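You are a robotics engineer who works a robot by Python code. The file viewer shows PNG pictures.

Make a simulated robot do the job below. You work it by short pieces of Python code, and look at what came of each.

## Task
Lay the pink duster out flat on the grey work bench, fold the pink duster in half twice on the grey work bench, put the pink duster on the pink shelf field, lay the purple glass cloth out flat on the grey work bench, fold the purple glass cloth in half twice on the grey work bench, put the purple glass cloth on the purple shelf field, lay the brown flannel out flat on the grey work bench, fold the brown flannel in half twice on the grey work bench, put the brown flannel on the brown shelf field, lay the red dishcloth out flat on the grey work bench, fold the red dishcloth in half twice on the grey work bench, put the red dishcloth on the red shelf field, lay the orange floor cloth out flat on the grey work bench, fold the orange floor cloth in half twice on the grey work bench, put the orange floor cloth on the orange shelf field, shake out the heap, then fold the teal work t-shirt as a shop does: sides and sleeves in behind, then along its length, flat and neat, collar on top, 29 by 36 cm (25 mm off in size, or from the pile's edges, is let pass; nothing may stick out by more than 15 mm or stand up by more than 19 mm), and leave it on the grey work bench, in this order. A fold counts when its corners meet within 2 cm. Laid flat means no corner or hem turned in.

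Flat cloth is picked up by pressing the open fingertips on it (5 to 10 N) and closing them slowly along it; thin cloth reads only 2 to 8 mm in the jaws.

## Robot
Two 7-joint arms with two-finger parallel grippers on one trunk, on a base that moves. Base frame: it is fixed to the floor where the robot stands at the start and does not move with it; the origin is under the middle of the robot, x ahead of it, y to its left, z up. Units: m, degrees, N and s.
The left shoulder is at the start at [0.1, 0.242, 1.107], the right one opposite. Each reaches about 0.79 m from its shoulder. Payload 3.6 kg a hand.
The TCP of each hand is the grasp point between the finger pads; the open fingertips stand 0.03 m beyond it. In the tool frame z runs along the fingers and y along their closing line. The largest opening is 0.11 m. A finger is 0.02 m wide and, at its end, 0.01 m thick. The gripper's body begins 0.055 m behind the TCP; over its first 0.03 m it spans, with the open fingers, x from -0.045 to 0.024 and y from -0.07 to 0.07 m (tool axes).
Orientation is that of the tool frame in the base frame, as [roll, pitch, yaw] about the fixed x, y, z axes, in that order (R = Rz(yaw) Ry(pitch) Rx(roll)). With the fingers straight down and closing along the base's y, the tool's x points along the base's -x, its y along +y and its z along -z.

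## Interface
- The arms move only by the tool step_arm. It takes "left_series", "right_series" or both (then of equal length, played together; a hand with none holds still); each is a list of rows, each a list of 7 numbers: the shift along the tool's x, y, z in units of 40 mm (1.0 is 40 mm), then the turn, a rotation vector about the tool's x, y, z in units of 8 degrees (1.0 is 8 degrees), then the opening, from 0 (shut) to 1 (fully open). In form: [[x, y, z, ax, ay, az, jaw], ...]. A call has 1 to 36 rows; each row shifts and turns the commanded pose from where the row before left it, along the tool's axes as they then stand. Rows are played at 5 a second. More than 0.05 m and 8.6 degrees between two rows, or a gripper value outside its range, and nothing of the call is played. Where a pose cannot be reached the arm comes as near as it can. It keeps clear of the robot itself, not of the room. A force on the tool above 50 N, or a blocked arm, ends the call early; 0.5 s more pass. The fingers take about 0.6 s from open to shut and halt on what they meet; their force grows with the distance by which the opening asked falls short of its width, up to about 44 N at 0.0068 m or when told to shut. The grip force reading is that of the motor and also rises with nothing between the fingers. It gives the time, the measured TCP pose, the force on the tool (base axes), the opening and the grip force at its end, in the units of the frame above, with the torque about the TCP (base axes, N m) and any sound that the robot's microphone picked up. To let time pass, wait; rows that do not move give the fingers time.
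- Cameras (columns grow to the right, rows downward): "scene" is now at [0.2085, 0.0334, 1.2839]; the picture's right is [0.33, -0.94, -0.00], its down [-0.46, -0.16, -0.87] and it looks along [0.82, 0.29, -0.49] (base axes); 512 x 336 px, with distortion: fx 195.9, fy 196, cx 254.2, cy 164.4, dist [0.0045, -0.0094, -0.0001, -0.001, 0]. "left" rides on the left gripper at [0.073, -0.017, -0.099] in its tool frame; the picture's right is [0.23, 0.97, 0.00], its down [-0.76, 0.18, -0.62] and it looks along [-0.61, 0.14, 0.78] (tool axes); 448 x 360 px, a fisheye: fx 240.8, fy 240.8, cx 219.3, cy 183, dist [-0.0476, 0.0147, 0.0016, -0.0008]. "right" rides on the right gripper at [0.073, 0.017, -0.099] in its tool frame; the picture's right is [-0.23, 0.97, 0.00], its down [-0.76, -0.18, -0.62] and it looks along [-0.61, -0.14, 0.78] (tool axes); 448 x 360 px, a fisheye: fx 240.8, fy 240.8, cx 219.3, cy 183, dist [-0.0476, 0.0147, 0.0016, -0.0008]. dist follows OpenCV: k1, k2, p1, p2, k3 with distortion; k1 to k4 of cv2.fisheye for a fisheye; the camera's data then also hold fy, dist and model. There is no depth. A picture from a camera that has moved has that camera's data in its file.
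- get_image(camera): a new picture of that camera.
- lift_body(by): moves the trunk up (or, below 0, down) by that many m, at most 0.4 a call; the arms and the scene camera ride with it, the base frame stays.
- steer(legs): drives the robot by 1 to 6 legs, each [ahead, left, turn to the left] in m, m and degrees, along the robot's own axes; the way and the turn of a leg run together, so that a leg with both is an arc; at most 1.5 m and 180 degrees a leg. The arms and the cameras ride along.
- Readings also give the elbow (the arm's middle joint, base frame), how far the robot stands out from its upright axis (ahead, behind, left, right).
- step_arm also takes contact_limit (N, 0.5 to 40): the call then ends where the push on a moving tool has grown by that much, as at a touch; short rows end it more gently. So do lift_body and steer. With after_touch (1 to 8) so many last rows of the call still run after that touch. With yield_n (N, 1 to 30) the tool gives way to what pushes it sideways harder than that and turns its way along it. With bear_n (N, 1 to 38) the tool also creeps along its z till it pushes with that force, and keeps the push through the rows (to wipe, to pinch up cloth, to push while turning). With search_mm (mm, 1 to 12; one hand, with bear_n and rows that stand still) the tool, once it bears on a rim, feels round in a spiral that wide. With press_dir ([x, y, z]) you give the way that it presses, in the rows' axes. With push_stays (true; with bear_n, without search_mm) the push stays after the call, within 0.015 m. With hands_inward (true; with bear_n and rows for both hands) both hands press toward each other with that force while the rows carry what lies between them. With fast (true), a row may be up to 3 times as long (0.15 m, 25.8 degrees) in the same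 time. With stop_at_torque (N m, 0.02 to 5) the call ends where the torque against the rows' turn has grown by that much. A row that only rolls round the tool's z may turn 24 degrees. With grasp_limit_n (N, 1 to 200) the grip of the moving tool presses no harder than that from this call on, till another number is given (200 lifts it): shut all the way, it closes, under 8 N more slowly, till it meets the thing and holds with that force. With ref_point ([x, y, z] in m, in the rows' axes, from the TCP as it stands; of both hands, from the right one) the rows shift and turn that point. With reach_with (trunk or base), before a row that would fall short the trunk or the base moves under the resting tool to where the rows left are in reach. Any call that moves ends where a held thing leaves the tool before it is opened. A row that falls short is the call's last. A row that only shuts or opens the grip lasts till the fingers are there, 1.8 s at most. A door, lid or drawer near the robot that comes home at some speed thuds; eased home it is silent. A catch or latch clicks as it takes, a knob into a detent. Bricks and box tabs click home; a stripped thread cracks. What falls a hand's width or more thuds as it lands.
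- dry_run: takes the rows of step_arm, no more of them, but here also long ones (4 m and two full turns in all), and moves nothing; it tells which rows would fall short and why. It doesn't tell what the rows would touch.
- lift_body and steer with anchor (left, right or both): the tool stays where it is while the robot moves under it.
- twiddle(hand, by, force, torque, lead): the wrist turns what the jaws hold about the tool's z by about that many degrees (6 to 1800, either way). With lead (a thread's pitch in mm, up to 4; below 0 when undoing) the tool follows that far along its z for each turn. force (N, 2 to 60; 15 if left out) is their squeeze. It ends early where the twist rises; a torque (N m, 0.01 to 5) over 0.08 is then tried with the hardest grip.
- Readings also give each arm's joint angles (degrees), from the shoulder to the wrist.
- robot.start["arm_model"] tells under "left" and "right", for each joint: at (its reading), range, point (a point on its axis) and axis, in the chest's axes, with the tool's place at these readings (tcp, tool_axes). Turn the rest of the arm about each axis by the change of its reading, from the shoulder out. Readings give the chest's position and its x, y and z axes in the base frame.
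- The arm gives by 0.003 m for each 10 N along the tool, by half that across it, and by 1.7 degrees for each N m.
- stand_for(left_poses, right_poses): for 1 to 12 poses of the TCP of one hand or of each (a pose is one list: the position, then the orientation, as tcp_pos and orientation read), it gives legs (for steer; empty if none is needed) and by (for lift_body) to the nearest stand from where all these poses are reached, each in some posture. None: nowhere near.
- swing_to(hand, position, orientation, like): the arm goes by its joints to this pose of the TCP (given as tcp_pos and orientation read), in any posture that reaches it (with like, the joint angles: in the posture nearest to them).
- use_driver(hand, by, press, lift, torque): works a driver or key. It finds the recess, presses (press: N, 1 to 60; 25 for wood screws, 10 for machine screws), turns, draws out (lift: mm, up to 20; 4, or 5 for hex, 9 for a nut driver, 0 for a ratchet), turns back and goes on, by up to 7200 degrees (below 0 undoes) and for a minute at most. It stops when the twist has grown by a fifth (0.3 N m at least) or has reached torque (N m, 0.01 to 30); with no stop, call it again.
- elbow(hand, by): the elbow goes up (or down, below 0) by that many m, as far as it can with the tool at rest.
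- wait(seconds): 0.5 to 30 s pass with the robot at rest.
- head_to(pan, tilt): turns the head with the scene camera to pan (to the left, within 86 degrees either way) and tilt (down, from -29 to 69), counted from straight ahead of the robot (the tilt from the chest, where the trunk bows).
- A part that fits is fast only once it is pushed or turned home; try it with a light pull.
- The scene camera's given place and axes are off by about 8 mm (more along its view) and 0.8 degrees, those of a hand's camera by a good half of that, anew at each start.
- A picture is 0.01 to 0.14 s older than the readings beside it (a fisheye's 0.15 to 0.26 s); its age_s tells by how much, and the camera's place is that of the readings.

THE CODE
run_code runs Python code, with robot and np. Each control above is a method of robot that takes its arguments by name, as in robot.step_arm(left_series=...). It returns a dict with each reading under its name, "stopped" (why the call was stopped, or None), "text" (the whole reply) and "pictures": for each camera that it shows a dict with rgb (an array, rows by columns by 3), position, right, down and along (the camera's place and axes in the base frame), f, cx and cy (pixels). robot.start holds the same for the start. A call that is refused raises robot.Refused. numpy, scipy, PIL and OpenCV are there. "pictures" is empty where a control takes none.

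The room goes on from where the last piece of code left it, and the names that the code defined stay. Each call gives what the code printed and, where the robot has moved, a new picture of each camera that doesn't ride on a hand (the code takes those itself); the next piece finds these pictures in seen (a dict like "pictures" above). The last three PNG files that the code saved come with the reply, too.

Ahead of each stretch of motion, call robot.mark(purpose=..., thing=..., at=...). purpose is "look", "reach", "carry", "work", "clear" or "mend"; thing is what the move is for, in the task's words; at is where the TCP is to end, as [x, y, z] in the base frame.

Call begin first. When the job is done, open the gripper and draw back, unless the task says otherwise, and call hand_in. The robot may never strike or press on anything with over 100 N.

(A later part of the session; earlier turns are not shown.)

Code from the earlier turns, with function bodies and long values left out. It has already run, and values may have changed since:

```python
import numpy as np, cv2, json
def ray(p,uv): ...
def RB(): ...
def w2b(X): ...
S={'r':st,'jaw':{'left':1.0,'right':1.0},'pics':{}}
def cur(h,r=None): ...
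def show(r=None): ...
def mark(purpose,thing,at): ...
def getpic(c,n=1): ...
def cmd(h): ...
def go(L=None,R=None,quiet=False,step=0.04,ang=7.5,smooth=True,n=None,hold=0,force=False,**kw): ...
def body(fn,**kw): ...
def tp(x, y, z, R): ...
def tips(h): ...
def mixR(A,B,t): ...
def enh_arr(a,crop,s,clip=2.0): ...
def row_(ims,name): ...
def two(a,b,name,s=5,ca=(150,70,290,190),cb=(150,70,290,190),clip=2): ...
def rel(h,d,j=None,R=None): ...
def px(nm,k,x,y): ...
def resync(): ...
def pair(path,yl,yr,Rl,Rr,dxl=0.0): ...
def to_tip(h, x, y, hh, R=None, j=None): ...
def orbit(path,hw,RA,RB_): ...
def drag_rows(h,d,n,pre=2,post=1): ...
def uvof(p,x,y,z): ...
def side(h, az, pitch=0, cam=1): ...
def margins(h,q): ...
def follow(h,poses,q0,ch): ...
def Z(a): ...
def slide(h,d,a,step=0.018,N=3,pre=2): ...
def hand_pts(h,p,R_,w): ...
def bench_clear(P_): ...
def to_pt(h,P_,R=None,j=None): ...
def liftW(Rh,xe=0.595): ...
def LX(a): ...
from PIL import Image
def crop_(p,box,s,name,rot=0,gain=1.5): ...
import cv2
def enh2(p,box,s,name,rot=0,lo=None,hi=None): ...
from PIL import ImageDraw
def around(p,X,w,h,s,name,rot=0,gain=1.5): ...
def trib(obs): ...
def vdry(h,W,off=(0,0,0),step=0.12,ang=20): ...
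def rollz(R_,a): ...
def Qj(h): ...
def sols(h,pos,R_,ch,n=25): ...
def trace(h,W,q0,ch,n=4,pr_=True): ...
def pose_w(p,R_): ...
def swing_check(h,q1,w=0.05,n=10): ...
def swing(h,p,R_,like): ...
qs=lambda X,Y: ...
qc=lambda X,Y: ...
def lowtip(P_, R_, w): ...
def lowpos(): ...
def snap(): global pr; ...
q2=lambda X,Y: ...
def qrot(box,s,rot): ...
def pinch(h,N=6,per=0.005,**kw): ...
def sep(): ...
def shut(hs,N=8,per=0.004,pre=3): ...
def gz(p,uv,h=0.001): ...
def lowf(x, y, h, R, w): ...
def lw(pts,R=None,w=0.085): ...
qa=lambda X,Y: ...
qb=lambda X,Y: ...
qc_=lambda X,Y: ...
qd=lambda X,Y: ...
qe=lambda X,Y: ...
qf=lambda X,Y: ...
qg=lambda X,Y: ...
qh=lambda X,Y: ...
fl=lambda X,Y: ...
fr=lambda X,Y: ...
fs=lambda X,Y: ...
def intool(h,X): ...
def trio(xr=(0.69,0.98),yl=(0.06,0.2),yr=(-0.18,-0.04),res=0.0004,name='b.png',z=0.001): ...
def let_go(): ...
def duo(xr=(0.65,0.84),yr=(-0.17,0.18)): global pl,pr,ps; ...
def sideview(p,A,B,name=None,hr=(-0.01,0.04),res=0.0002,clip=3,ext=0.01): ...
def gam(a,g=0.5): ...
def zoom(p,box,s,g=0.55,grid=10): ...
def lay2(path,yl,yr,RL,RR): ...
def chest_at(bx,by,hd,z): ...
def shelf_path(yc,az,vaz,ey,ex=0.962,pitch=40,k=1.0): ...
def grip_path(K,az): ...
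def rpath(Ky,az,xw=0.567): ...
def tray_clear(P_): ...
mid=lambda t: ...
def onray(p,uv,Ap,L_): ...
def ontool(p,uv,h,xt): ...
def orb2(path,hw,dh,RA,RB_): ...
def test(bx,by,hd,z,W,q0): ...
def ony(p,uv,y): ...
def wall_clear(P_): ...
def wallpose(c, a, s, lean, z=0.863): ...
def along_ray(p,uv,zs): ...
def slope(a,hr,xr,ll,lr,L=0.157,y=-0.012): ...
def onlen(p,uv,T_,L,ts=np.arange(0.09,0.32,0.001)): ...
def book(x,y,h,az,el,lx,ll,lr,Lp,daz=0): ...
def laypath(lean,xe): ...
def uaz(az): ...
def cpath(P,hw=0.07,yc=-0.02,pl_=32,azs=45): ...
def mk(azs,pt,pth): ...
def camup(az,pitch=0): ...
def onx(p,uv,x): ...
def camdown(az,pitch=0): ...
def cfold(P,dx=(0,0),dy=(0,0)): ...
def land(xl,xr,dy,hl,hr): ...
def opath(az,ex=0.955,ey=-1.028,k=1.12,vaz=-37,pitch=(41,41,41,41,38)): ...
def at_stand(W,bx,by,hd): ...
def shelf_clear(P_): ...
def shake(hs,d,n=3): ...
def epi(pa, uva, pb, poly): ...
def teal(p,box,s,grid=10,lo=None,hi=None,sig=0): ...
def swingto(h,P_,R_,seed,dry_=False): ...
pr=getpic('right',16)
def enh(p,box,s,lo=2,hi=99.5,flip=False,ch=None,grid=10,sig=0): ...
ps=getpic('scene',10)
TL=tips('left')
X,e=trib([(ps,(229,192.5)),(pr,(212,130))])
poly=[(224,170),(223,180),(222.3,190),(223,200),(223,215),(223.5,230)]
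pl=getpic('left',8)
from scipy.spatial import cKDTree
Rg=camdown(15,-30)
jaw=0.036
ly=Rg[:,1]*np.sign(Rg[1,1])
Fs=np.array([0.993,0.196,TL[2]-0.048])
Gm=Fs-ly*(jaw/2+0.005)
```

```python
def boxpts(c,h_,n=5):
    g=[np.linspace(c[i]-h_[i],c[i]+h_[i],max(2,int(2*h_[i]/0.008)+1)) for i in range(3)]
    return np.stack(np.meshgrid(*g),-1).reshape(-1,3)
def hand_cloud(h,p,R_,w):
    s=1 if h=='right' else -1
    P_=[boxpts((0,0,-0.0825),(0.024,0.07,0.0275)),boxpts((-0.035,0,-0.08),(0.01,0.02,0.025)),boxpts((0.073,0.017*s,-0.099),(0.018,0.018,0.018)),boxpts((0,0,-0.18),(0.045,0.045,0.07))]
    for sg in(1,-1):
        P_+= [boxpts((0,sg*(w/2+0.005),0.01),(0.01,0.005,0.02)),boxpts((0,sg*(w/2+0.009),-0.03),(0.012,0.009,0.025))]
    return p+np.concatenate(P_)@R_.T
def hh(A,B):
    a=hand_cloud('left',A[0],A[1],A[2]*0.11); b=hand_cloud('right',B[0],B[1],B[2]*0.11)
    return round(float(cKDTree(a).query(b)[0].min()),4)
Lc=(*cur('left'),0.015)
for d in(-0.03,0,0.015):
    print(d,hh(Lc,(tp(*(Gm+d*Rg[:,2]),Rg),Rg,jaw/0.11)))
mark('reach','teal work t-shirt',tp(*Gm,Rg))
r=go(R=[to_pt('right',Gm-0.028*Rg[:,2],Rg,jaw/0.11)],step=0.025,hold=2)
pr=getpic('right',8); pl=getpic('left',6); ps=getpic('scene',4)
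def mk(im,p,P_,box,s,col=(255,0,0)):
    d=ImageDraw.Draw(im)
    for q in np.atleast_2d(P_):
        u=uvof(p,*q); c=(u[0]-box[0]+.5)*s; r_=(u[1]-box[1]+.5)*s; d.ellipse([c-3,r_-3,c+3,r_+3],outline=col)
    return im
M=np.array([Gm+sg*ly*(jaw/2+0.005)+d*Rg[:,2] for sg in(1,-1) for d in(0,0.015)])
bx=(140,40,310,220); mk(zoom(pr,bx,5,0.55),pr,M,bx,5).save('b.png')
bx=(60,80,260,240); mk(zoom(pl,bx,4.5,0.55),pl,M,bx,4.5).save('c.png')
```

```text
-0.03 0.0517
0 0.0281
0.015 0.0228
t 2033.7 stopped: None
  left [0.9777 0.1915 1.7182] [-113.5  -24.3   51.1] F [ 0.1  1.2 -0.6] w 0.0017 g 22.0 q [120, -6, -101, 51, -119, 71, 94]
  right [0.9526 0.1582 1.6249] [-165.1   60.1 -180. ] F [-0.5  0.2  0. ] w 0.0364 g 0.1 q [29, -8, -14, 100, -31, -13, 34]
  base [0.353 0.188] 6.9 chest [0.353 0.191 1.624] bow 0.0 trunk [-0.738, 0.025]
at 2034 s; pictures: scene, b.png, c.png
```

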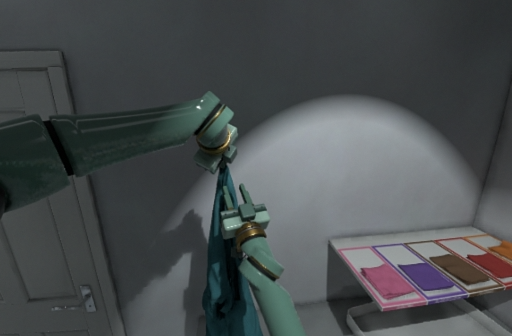

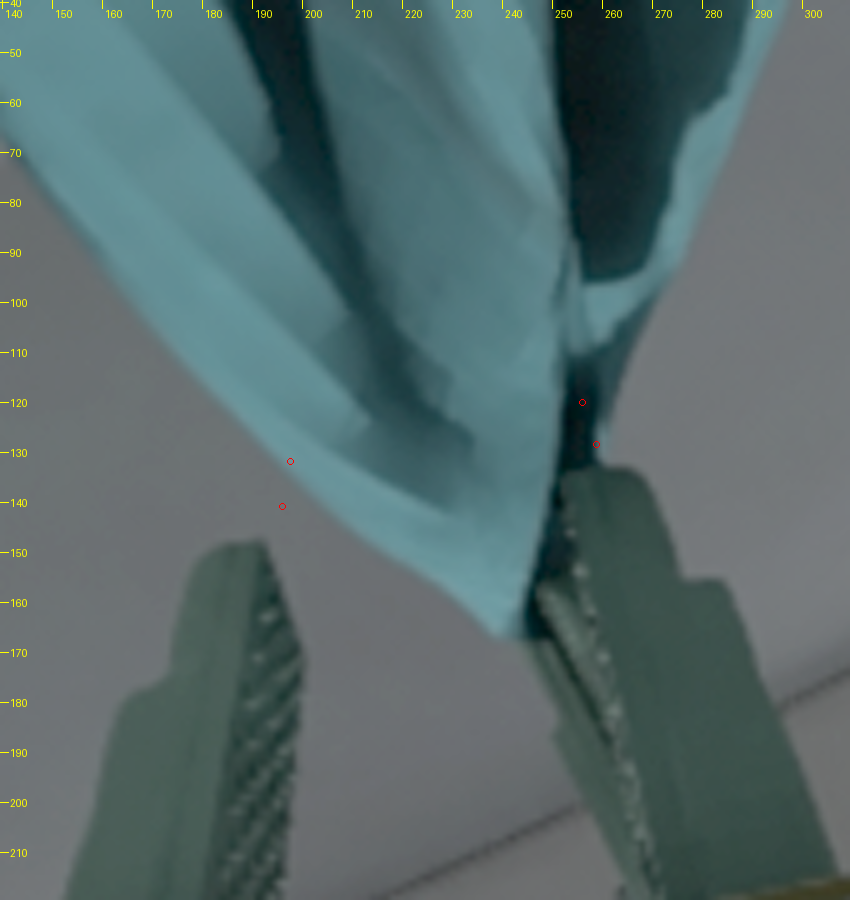

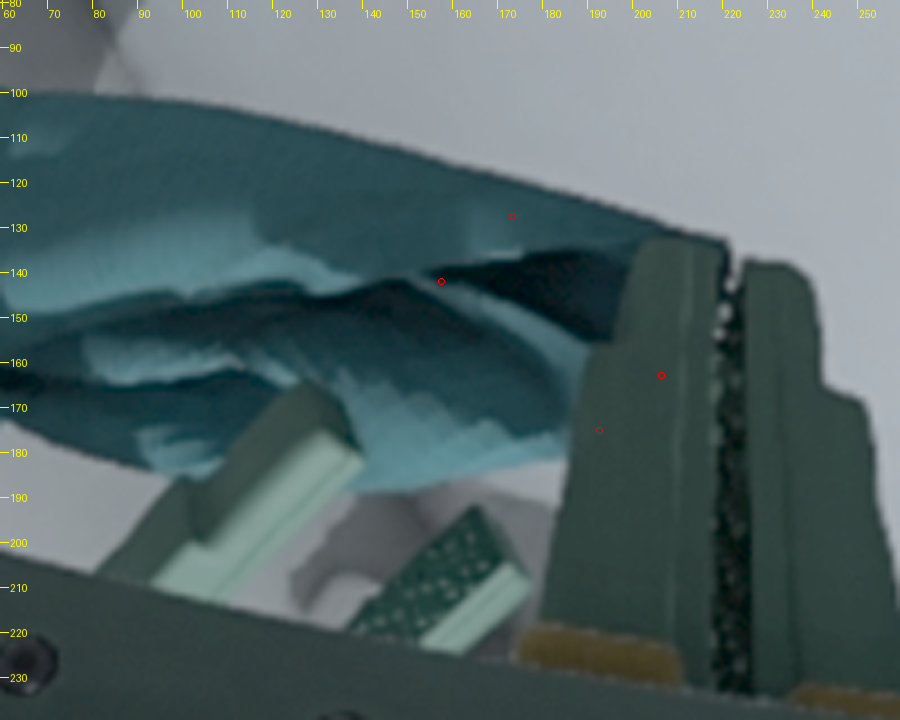

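```python
G2=Gm+0.002*ly+[0,0,0.004]+0.006*Rg[:,2]
print(hh(Lc,(tp(*G2,Rg),Rg,jaw/0.11)))
r=go(R=[to_pt('right',G2,Rg)],step=0.012,hold=2)
pr=getpic('right',6); pl=getpic('left',6); ps=getpic('scene',4)
bx=(140,40,310,220); zoom(pr,bx,5,0.55).save('b.png')
bx=(60,80,260,240); zoom(pl,bx,4.5,0.5).save('c.png')
zoom(ps,(195,145,260,215),12,0.55).save('a.png')
```

```text
0.0216
t 2035.3 stopped: None
  left [0.9776 0.1912 1.7183] [-113.5  -24.4   51.1] F [ 0.3  0.2 -1.4] w 0.0017 g 21.7 q [120, -6, -101, 51, -119, 71, 94]
  right [0.9768 0.1719 1.6452] [-165.    60.1 -180. ] F [ 0.4 -0.3 -0.3] w 0.0364 g 0.0 q [35, -10, -12, 93, -32, -13, 33]
  base [0.353 0.188] 6.9 chest [0.353 0.191 1.624] bow 0.0 trunk [-0.738, 0.025]
at 2036 s; pictures: scene, b.png, c.png, a.png
```

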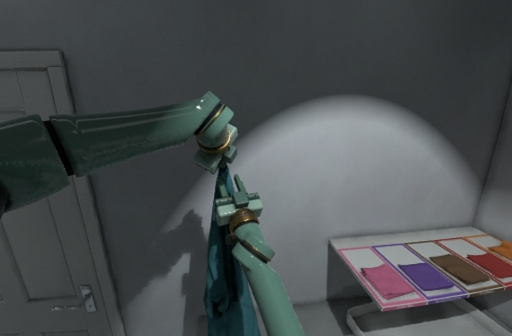

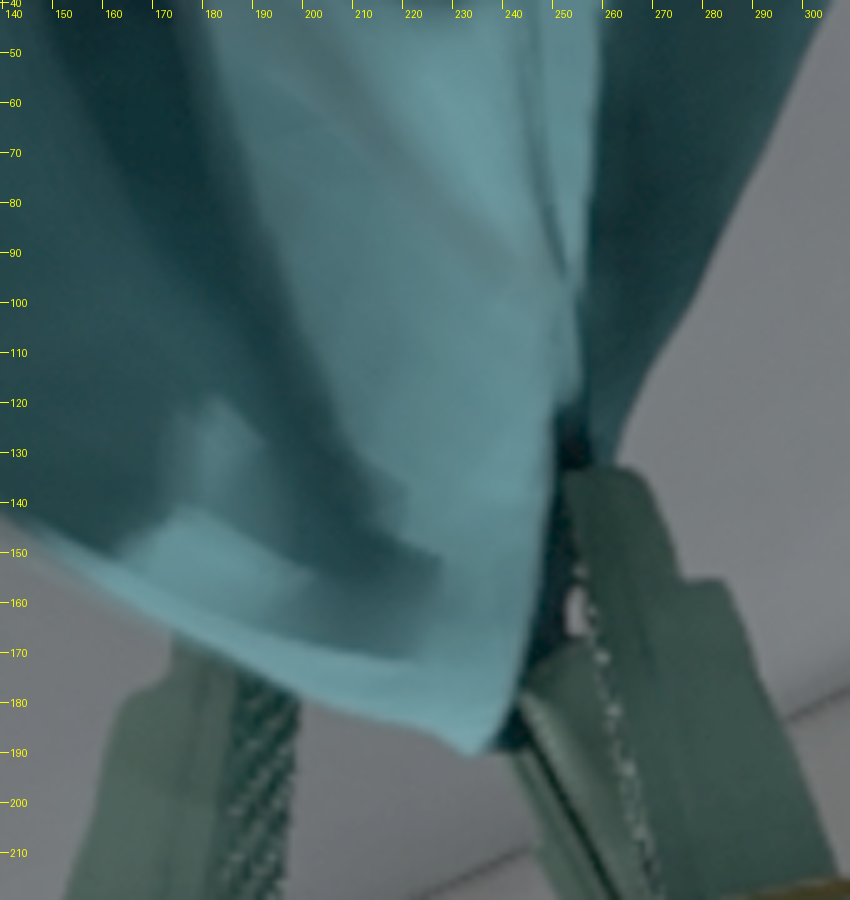

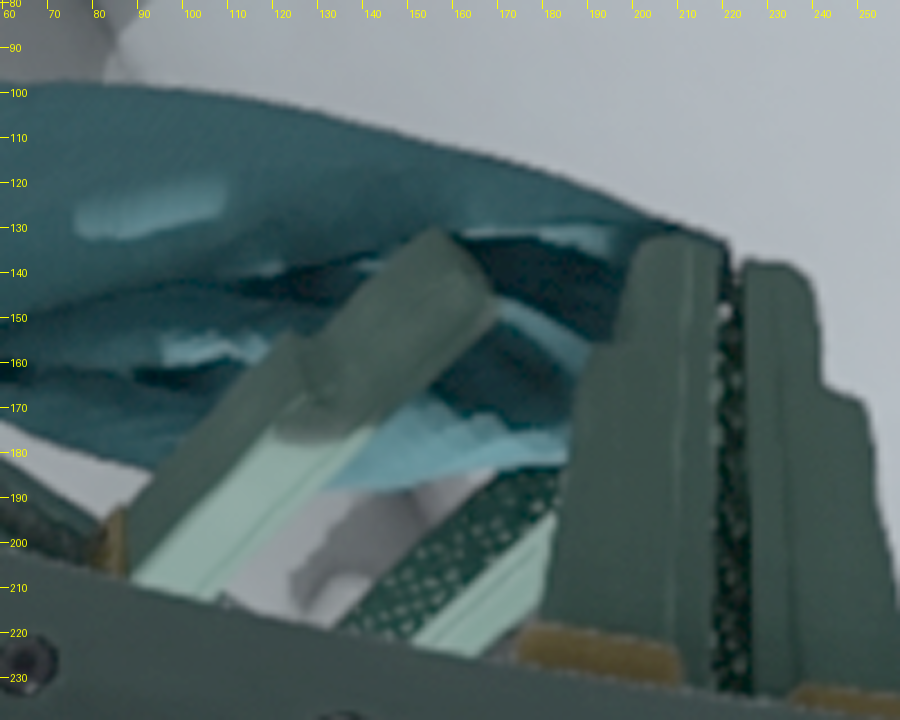

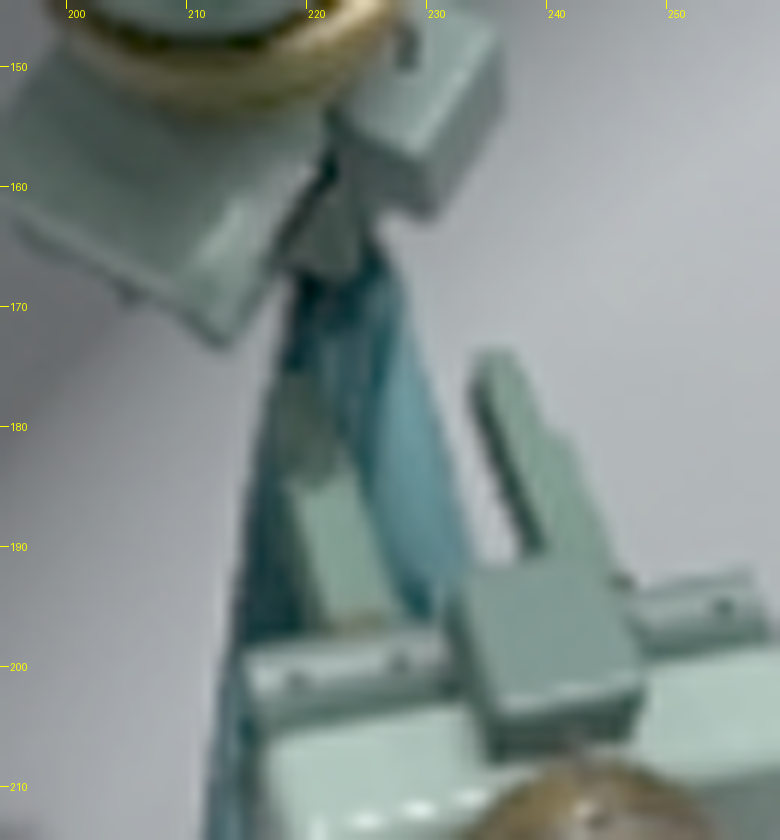

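```python
G3=G2+0.006*Rg[:,2]+[0.001,0,-0.003]-0.002*ly
r=go(R=[to_pt('right',G3,Rg),to_pt('right',G3+0.007*ly,Rg,0.0)],n=7,smooth=False,hold=3)
pr=getpic('right',6); pl=getpic('left',6); ps=getpic('scene',4)
bx=(140,40,310,220); zoom(pr,bx,5,0.55).save('b.png')
bx=(60,80,260,240); zoom(pl,bx,4.5,0.5).save('c.png')
zoom(ps,(195,145,260,215),12,0.55).save('a.png')
```

```text
t 2038.5 stopped: None
  left [0.9776 0.191  1.7182] [-113.5  -24.4   51.1] F [ 0.  -0.1 -1.6] w 0.0017 g 21.3 q [120, -6, -101, 51, -119, 71, 94]
  right [0.9834 0.1747 1.6443] [-165.    60.2 -180. ] F [-0.4  0.6  0. ] w 0.0028 g 38.2 q [36, -11, -12, 91, -33, -11, 33]
  base [0.353 0.188] 6.9 chest [0.353 0.191 1.624] bow 0.0 trunk [-0.738, 0.025]
at 2040 s; pictures: scene, b.png, c.png, a.png
```

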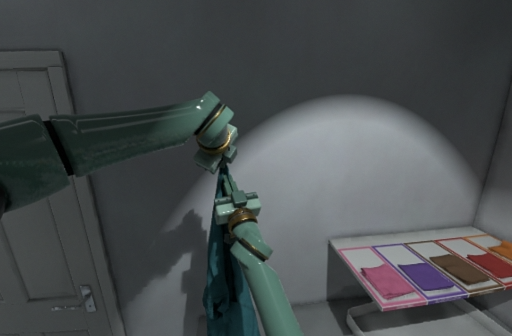

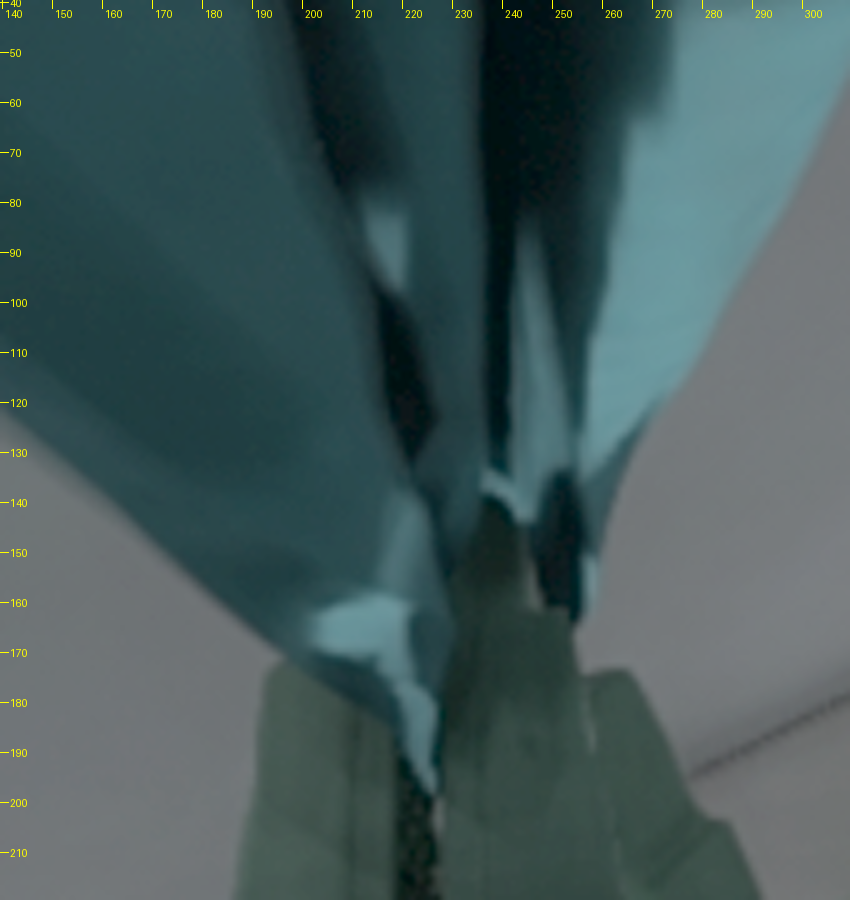

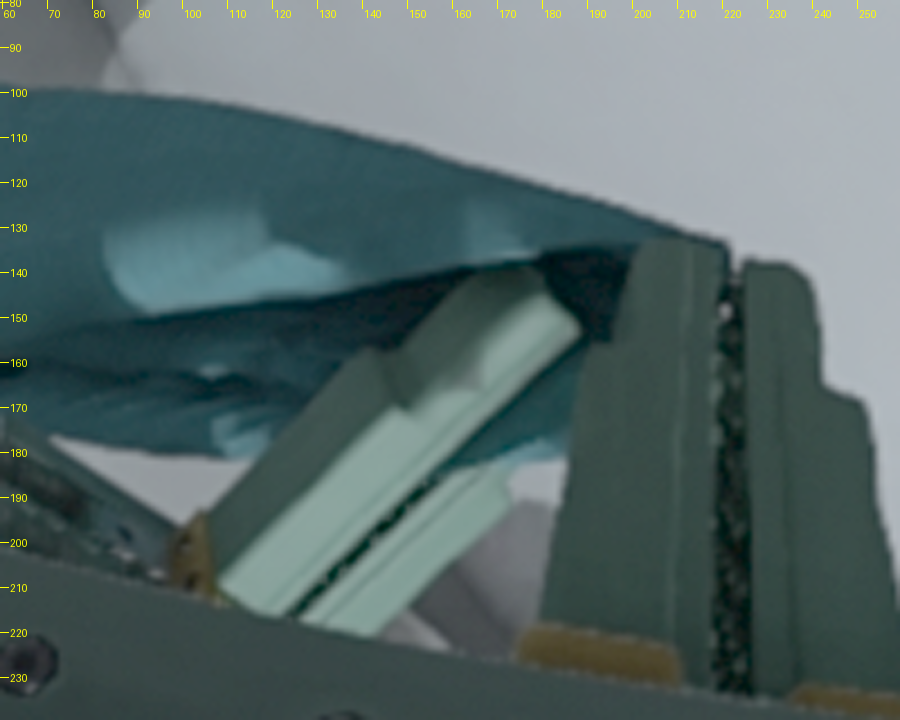

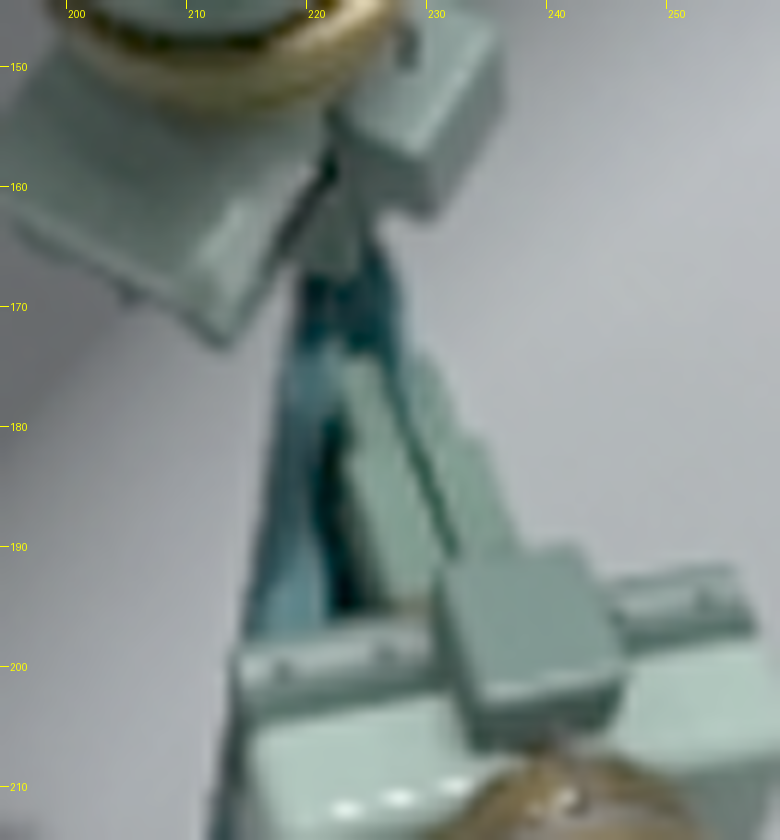

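```python
p,R_=cmd('left')
mark('clear','teal work t-shirt',p-0.07*R_[:,2]+[0,0.04,0.02])
r=go(L=[(p,R_,0.12),(p-0.035*R_[:,2]+[0,0.005,0.012],R_,0.16),(p-0.07*R_[:,2]+[-0.02,0.07,0.02],R_,0.25)],step=0.025,hold=1)
r=body('head_to',pan=-5,tilt=45)
ps=getpic('scene',6); pl=getpic('left',3)
zoom(ps,(150,0,360,260),4,0.55,grid=20).save('a.png')
zoom(pl,(0,0,448,360),2,0.55,grid=50).save('c.png')
```

```text
t 2042.9 stopped: None
  left [0.8991 0.2671 1.7773] [-113.7  -24.2   51. ] F [-0.1  0.2 -0.6] w 0.0272 g 0.0 q [131, 14, -99, 79, -119, 78, 97]
  right [0.9841 0.1747 1.6442] [-165.1   60.1 -179.9] F [0.2 0.7 0.2] w 0.0028 g 37.3 q [36, -11, -11, 91, -33, -11, 33]
  base [0.353 0.188] 6.9 chest [0.353 0.191 1.624] bow 0.0 trunk [-0.738, 0.025]
at 2044 s; pictures: scene, a.png, c.png
```

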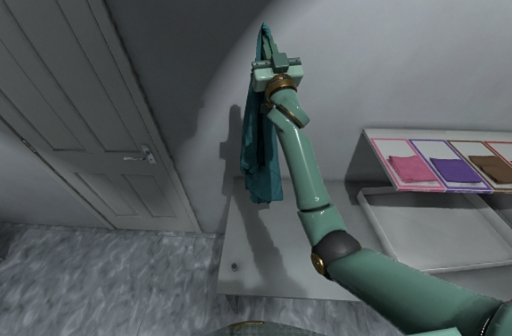

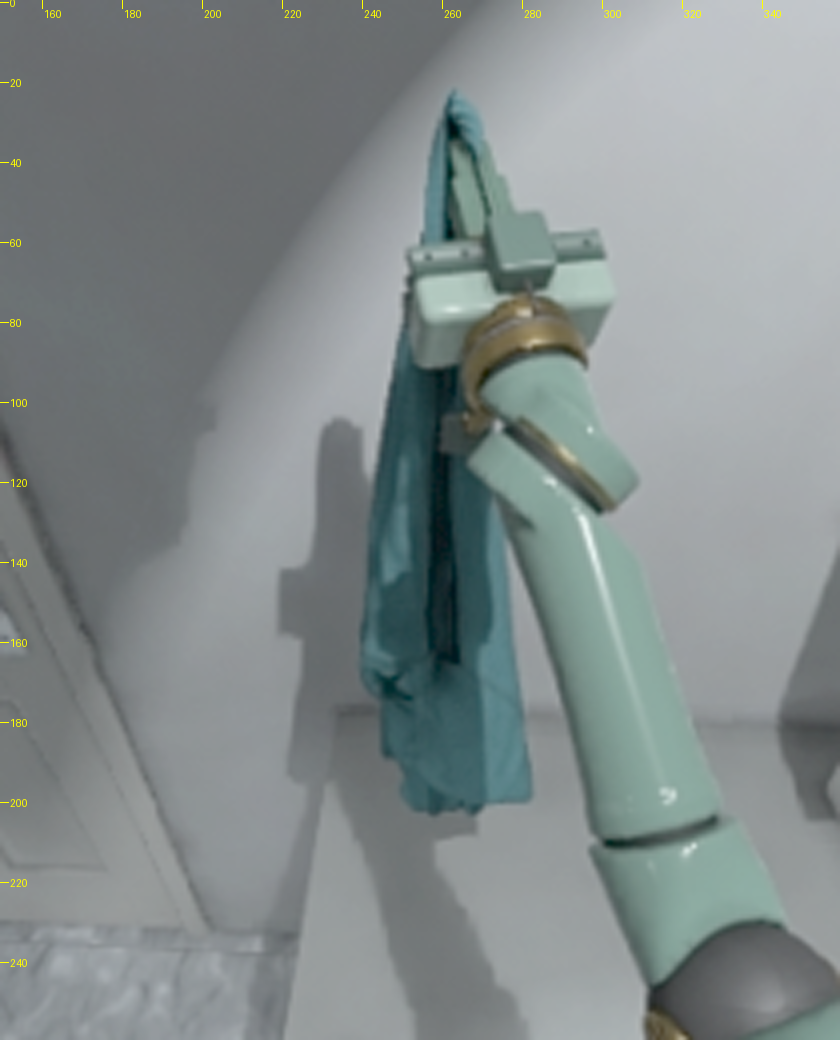

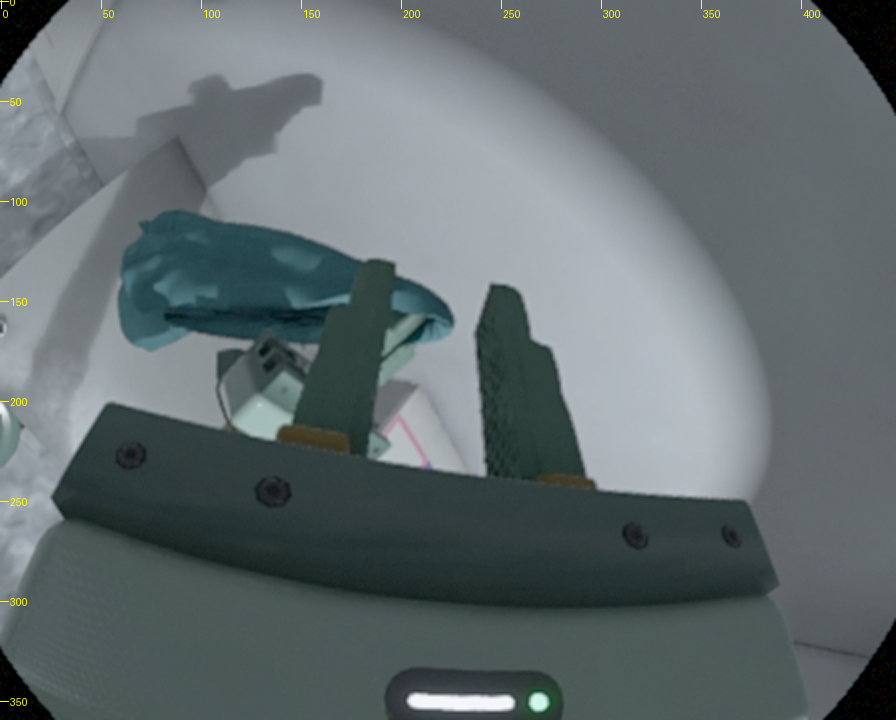

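```python
TR=tips('right'); print(TR)
X=onx(ps,(281.5,199),TR[0]-0.06); print(X,X-TR)
X,e=trib([(ps,(281.5,199)),(pl,(73,174))]); print(X,e,X-TR)
hd=45; ch=chest_at(0.353,0.188,hd,1.624); ch=(np.array([0.353,0.19,1.624]),Z(hd))
A=Z(hd-6.9); b0=np.array([0.353,0.188,0])
def turn(p,R_): return (b0+A@(p-b0),A@R_)
qL=S['r']['left_joint angles']; qR=S['r']['right_joint angles']
PR=np.array([0.76,0.66,1.84]); RR=camdown(75,25)
trace('right',[turn(*cur('right')),(tp(*PR,RR),RR)],qR,ch)
J=PR+[-0.06,-0.07,-0.60]
for nm,fn in(('down',camdown),('up',camup)):
  for az,pit in((35,-20),(45,-30),(25,-10)):
    Rg=fn(az,pit); Rm=mixR(turn(*cur('left'))[1],Rg,0.5)
    W=[turn(*cur('left')),(tp(0.52,0.72,1.45,Rm),Rm),(tp(*(J-0.12*Rg[:,2]),Rg),Rg),(tp(*J,Rg),Rg)]
    print(nm,az,pit); trace('left',W,qL,ch)
```

```text
[1.00893253 0.18095208 1.66015461]
[0.94893253 0.09427326 1.06740969] [-0.06       -0.08667882 -0.59274492]
[0.9317 0.0996 1.0905] [0.5 0.6] [-0.07723253 -0.08135208 -0.56965461]
   [ 36 -11 -11  90 -33 -11  33] e 0.000 elbow [0.64 0.22 1.4 ]
   [  98  -16  -12   55   52 -103   37] e 0.000 elbow [0.68 0.3  1.7 ]
down 35 -20
   [ 131   14  -99   79 -119   78   97] e 0.000 elbow [0.33 0.58 1.82]
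   [   1   59  -15  123 -162   18  152] e 0.000 elbow [0.03 0.58 1.46]
   [   3    5  -48   56 -116  -76  170] e 0.000 elbow [0.22 0.4  1.31]
   [  18   -1  -47   45 -115  -67  169] e 0.000 elbow [0.3  0.44 1.34]
down 45 -30
   [ 131   14  -99   79 -119   78   97] e 0.000 elbow [0.33 0.58 1.82]
   [  -5   32    2  122 -128   27   90] e 0.000 elbow [0.08 0.5  1.36]
   [ 13  -3 -64  38 -88 -98 170] e 0.033 elbow [0.28 0.4  1.32]
   [ 25  -6 -61  32 -90 -89 170] e 0.029 elbow [0.34 0.43 1.35]
down 25 -10
   [ 131   14  -99   79 -119   78   97] e 0.000 elbow [0.33 0.58 1.82]
   [  24   75  -40  123 -162   17  170] e 0.005 elbow [0.03 0.63 1.54]
   [  -9   11  -32   82 -144  -39  170] e 0.000 elbow [0.15 0.39 1.32]
   [   9    3  -33   65 -144  -35  170] e 0.000 elbow [0.25 0.43 1.32]
up 35 -20
   [ 131   14  -99   79 -119   78   97] e 0.000 elbow [0.33 0.58 1.82]
   [   1  -21   22  130 -162   61  -34] e 0.054 elbow [0.29 0.33 1.33]
   [  -1    0  -36   56 -132  -71   -5] e 0.000 elbow [0.22 0.37 1.31]
   [  15   -5  -35   45 -132  -63   -7] e 0.000 elbow [0.3  0.42 1.33]
up 45 -30
   [ 131   14  -99   79 -119   78   97] e 0.000 elbow [0.33 0.58 1.82]
   [ 131   33 -145  128 -162   78  127] e 0.123 elbow [0.24 0.64 1.79]
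   [  81  -21 -145   79 -162  107  120] e 0.245 elbow [0.48 0.48 1.56]
   [  82  -21 -145   61 -162   95  111] e 0.237 elbow [0.48 0.48 1.56]
up 25 -10
   [ 131   14  -99   79 -119   78   97] e 0.000 elbow [0.33 0.58 1.82]
   [   1   -1   15  130 -162   67  -16] e 0.044 elbow [0.22 0.4  1.31]
   [  -6   15  -40   82 -129  -43  -17] e 0.000 elbow [0.14 0.41 1.32]
   [  12    6  -40   65 -130  -38  -17] e 0.000 elbow [0.25 0.45 1.32]
at 2044 s; pictures: none, as the robot has not moved
```

```python
ch2=chest_at(0.33,0.0,0,1.30)
for nm,fn,cam in(('down',camdown,1),('up',camup,-1)):
    print(nm)
    Ra=fn(-90,35); Rb=side('left',-64,38,cam)
    W=[(tp(0.62,0.33,1.25,Ra),Ra),(tp(0.85,0.33,1.0,Ra),Ra),(tp(1.04,0.33,0.95,Ra),Ra),(tp(0.92,0.33,0.84,Rb),Rb)]
    for seed in([40,40,-60,90,-90,60,90],[40,40,-60,90,-90,60,-90],[40,40,-20,90,0,0,0]):
        print('  seed',seed); trace('left',W,seed,ch2)
```

```text
down
  seed [40, 40, -60, 90, -90, 60, 90]
   [ 40 111 -39 115 -48  94  66] e 0.000 elbow [0.33 0.54 1.39]
   [  53   46  -47   47 -100  112   44] e 0.000 elbow [0.57 0.45 1.17]
   [ 73  30 -91  19 -54  86  42] e 0.117 elbow [0.65 0.37 1.22]
   [ 55  26 -81   6 -50  80 -48] e 0.088 elbow [0.62 0.35 1.14]
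  seed [40, 40, -60, 90, -90, 60, -90]
   [   3  141  -34  115 -141  -91  -99] e 0.000 elbow [0.38 0.45 1.53]
   [ -64  145   -2   73 -123  -72 -124] e 0.058 elbow [0.62 0.42 1.39]
   [ -64  145    8   74 -131  -45 -127] e 0.189 elbow [0.62 0.42 1.39]
   [ -64  145    9   86 -162  -26 -170] e 0.179 elbow [0.62 0.42 1.39]
  seed [40, 40, -20, 90, 0, 0, 0]
   [ 18 126 -32 115 -30  89  48] e 0.000 elbow [0.35 0.5  1.47]
   [-64 145  -2  76  16  72  18] e 0.053 elbow [0.62 0.42 1.39]
   [-64 145   8  74  26  45  30] e 0.189 elbow [0.62 0.42 1.39]
   [-64 145   0  92  57  29 -70] e 0.173 elbow [0.62 0.42 1.39]
up
  seed [40, 40, -60, 90, -90, 60, 90]
   [  46  108  -42  115  -51   95 -112] e 0.000 elbow [0.33 0.54 1.37]
   [  54   47  -52   47  -95  110 -136] e 0.000 elbow [0.57 0.45 1.18]
   [  73   30  -91   19  -54   86 -138] e 0.117 elbow [0.65 0.37 1.22]
   [  42   47  -61   58  -84   46 -170] e 0.088 elbow [0.54 0.45 1.14]
  seed [40, 40, -60, 90, -90, 60, -90]
   [  40  111  -38  115  -48   94 -114] e 0.000 elbow [0.33 0.54 1.39]
   [  53   46  -47   47 -100  112 -136] e 0.000 elbow [0.57 0.45 1.17]
   [  73   30  -91   19  -54   86 -138] e 0.117 elbow [0.65 0.37 1.22]
   [  42   47  -61   58  -84   45 -170] e 0.088 elbow [0.54 0.45 1.14]
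  seed [40, 40, -20, 90, 0, 0, 0]
   [ -7  70  39 115 -87 124 -96] e 0.000 elbow [0.39 0.54 1.21]
   [  51   45  -41   47 -106  114 -137] e 0.000 elbow [0.57 0.45 1.17]
   [  73   30  -90   19  -55   86 -137] e 0.117 elbow [0.65 0.37 1.22]
   [  42   47  -62   58  -83   45 -170] e 0.088 elbow [0.54 0.45 1.14]
at 2044 s; pictures: none, as the robot has not moved
```

```python
hd=55; ch=(np.array([0.353,0.19,1.624]),Z(hd)); A=Z(hd-6.9)
f=np.array([np.cos(np.radians(hd)),np.sin(np.radians(hd)),0]); l=np.array([-f[1],f[0],0])
PR=b0+0.63*f+0.02*l+[0,0,1.84]; RR=camdown(hd+35,20)
trace('right',[turn(*cur('right')),(tp(*PR,RR),RR)],qR,ch)
J=PR+[-0.07,-0.08,-0.58]; print(PR,J)
Rg=camdown(30,-25); Rm=camdown(5,5); R0L=turn(*cur('left'))[1]; Rm1=mixR(R0L,Rm,0.6)
WL=[(tp(*(b0+0.50*f+0.24*l+[0,0,1.58]),Rm1),Rm1,0.3),(tp(*(b0+0.45*f+0.17*l+[0,0,1.33]),Rm),Rm,0.3),(tp(*(J-0.10*Rg[:,2]),Rg),Rg,0.3)]
trace('left',[turn(*cur('left'))]+WL+[(tp(*J,Rg),Rg)],qL,ch,n=6)
def unturn(W): return [(b0+A.T@(np.array(p)-b0),A.T@R_,j) for p,R_,j in W]
print(vdry('left',unturn(WL+[(tp(*J,Rg),Rg,0.3)]))); print(vdry('right',unturn([(tp(*PR,RR),RR,0)])))
print([np.round(w[0],2) for w in WL])
```

```text
[ 36 -11 -11  90 -33 -11  33] e 0.000 elbow [0.62 0.27 1.4 ]
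   [ 95  -5 -21  61  65 -95  33] e 0.000 elbow [0.7  0.34 1.68]
[0.69797011 0.71553732 1.84      ] [0.62797011 0.63553732 1.26      ]
   [ 131   14  -99   79 -119   78   97] e 0.000 elbow [0.26 0.57 1.82]
   [ 93  77 -84 115 -85  39 117] e 0.000 elbow [-0.02  0.6   1.63]
   [  5  51 -33 106 -37  20  70] e 0.000 elbow [0.   0.51 1.42]
   [  0  -7  -7  54 -42  72  -8] e 0.000 elbow [0.21 0.34 1.31]
   [ 12 -11  -6  47 -41  65  -6] e 0.000 elbow [0.27 0.38 1.33]
every row is in reach
every row is in reach
[array([0.42, 0.73, 1.59]), array([0.44, 0.65, 1.33]), array([0.53, 0.58, 1.21])]
at 2044 s; pictures: scene
```

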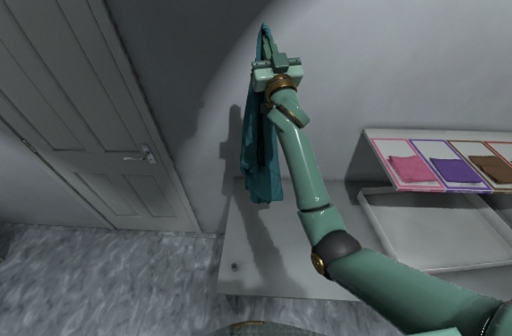

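```python
mark('reach','teal work t-shirt',tp(*J,Rg))
r=body('steer',legs=[[0,0,48]]); show(r)
r=go(L=WL,R=[(tp(*PR,RR),RR,0)],hold=5)
ps=getpic('scene',6); pl=getpic('left',8)
zoom(ps,(130,0,380,300),3.4,0.55,grid=20).save('a.png')
zoom(pl,(0,0,448,300),2.8,0.5,grid=20).save('c.png')
```

```text
t 2047.1 stopped: None
  left [0.6576 0.6518 1.7782] [-65.1 -24.4  51. ] F [ 0.4 -0.5  0. ] w 0.0272 g 0.1 q [131, 14, -99, 79, -119, 78, 97]
  right [0.7845 0.6531 1.6434] [-116.6   60.3  180. ] F [ 0.3 -0.1  0.3] w 0.0028 g 38.0 q [36, -11, -11, 91, -33, -11, 33]
  base [0.349 0.192] 55.7 chest [0.354 0.191 1.622] bow 0.0 trunk [-0.737, 0.026]
t 2052.9 stopped: None
  left [0.5245 0.5755 1.2039] [-149.9   65.   179.8] F [ 0.1  0.8 -0.9] w 0.0326 g 0.1 q [0, -1, -19, 54, -27, 70, -14]
  right [0.6974 0.6872 1.8512] [90.1 70.  -0.4] F [ 0.3 -0.6 -1.5] w 0.0028 g 38.2 q [94, -7, -18, 63, 63, -98, 34]
  base [0.349 0.192] 55.6 chest [0.353 0.192 1.624] bow 0.0 trunk [-0.737, 0.026]
at 2054 s; pictures: scene, a.png, c.png
```

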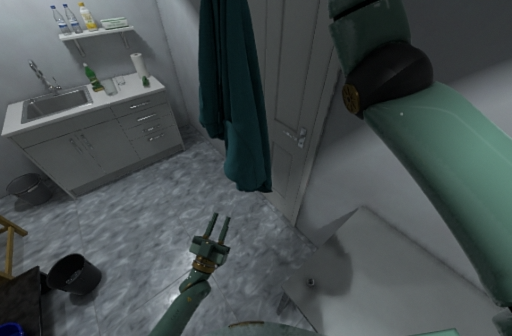

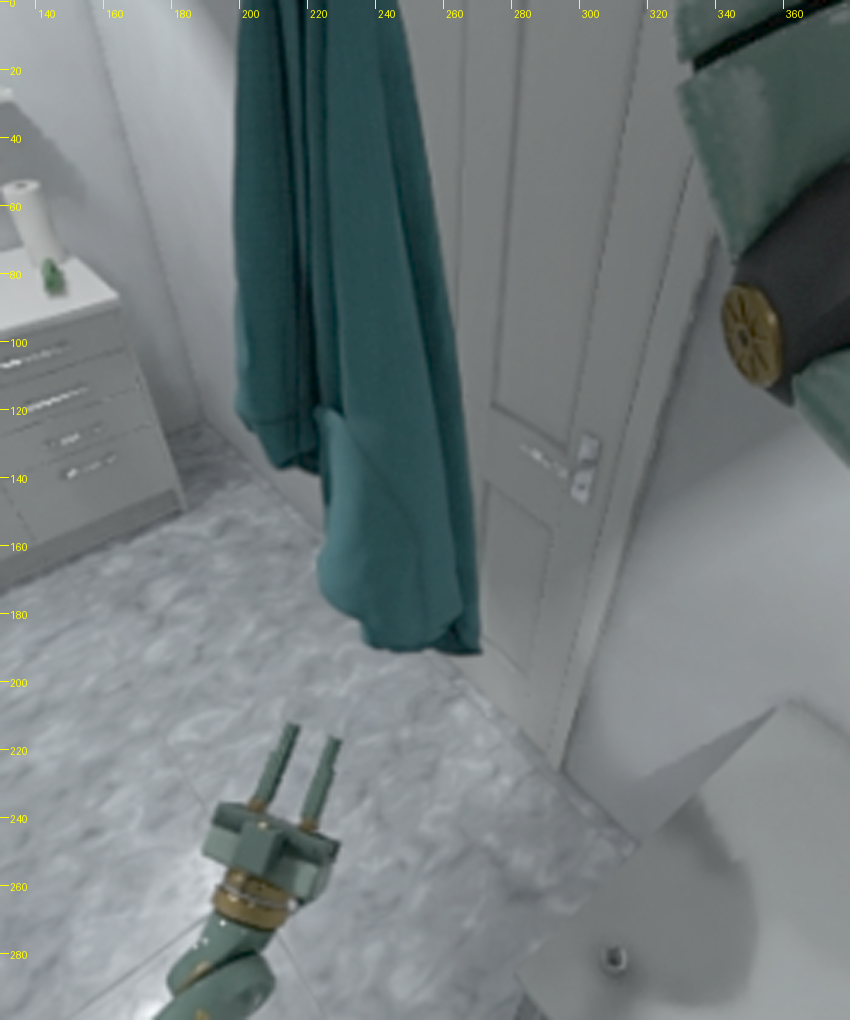

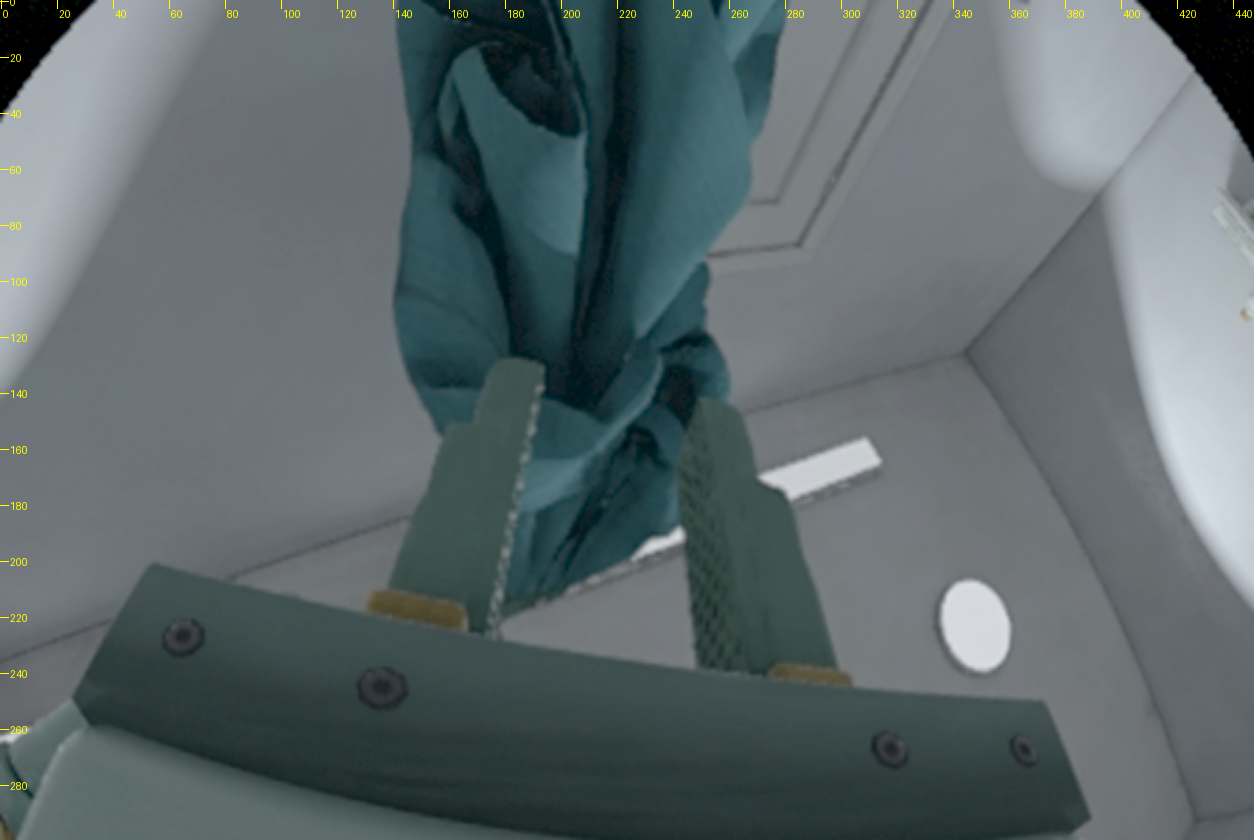

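```python
ps=getpic('scene',16); pl=getpic('left',16)
row_([enh(ps,(190,90,285,200),8,lo=3),enh(ps,(190,90,285,200),8,sig=2.5,lo=5,hi=95)],'a.png')
a=enh(pl,(120,0,290,170),5,lo=3); b=enh(pl,(120,0,290,170),5,sig=3,lo=5,hi=95)
row_([a,b],'c.png')
print(tips('right'), w2b(pl['position']), w2b(ps['position']))
for uv in((271,191),(259,189),(238,189),(224,175),(226,121),(213,137)):
    c0=w2b(ps['position']); d=RB().T@ray(ps,np.array([uv],float))[0]
    print(uv,[( (c0+d*t).round(3).tolist(), uvof(pl,*(c0+d*t)).round().tolist()) for t in(0.66,0.72,0.78,0.84)])
```

```text
[0.69753541 0.71537485 1.84093965] [0.48382115 0.53470106 1.09889005] [0.41515023 0.26631025 1.77921118]
(271, 191) [([0.709, 0.538, 1.255], [107.0, 64.0]), ([0.736, 0.562, 1.207], [124.0, 13.0]), ([0.763, 0.587, 1.159], [145.0, -34.0]), ([0.79, 0.612, 1.111], [167.0, -73.0])]
(259, 189) [([0.683, 0.568, 1.257], [138.0, 73.0]), ([0.707, 0.596, 1.21], [161.0, 20.0]), ([0.732, 0.623, 1.162], [185.0, -27.0]), ([0.756, 0.651, 1.115], [210.0, -66.0])]
(238, 189) [([0.628, 0.612, 1.259], [196.0, 100.0]), ([0.648, 0.643, 1.212], [228.0, 46.0]), ([0.667, 0.675, 1.164], [261.0, -3.0]), ([0.686, 0.706, 1.117], [290.0, -42.0])]
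(224, 175) [([0.613, 0.666, 1.293], [243.0, 123.0]), ([0.631, 0.703, 1.249], [274.0, 81.0]), ([0.649, 0.739, 1.205], [304.0, 42.0]), ([0.667, 0.775, 1.16], [330.0, 9.0])]
(226, 121) [([0.694, 0.75, 1.427], [241.0, 127.0]), ([0.72, 0.793, 1.395], [260.0, 102.0]), ([0.745, 0.837, 1.363], [277.0, 80.0]), ([0.77, 0.881, 1.331], [292.0, 60.0])]
(213, 137) [([0.639, 0.75, 1.389], [263.0, 139.0]), ([0.659, 0.794, 1.354], [285.0, 112.0]), ([0.679, 0.837, 1.318], [306.0, 87.0]), ([0.7, 0.881, 1.283], [324.0, 65.0])]
at 2054 s; pictures: a.png, c.png
```

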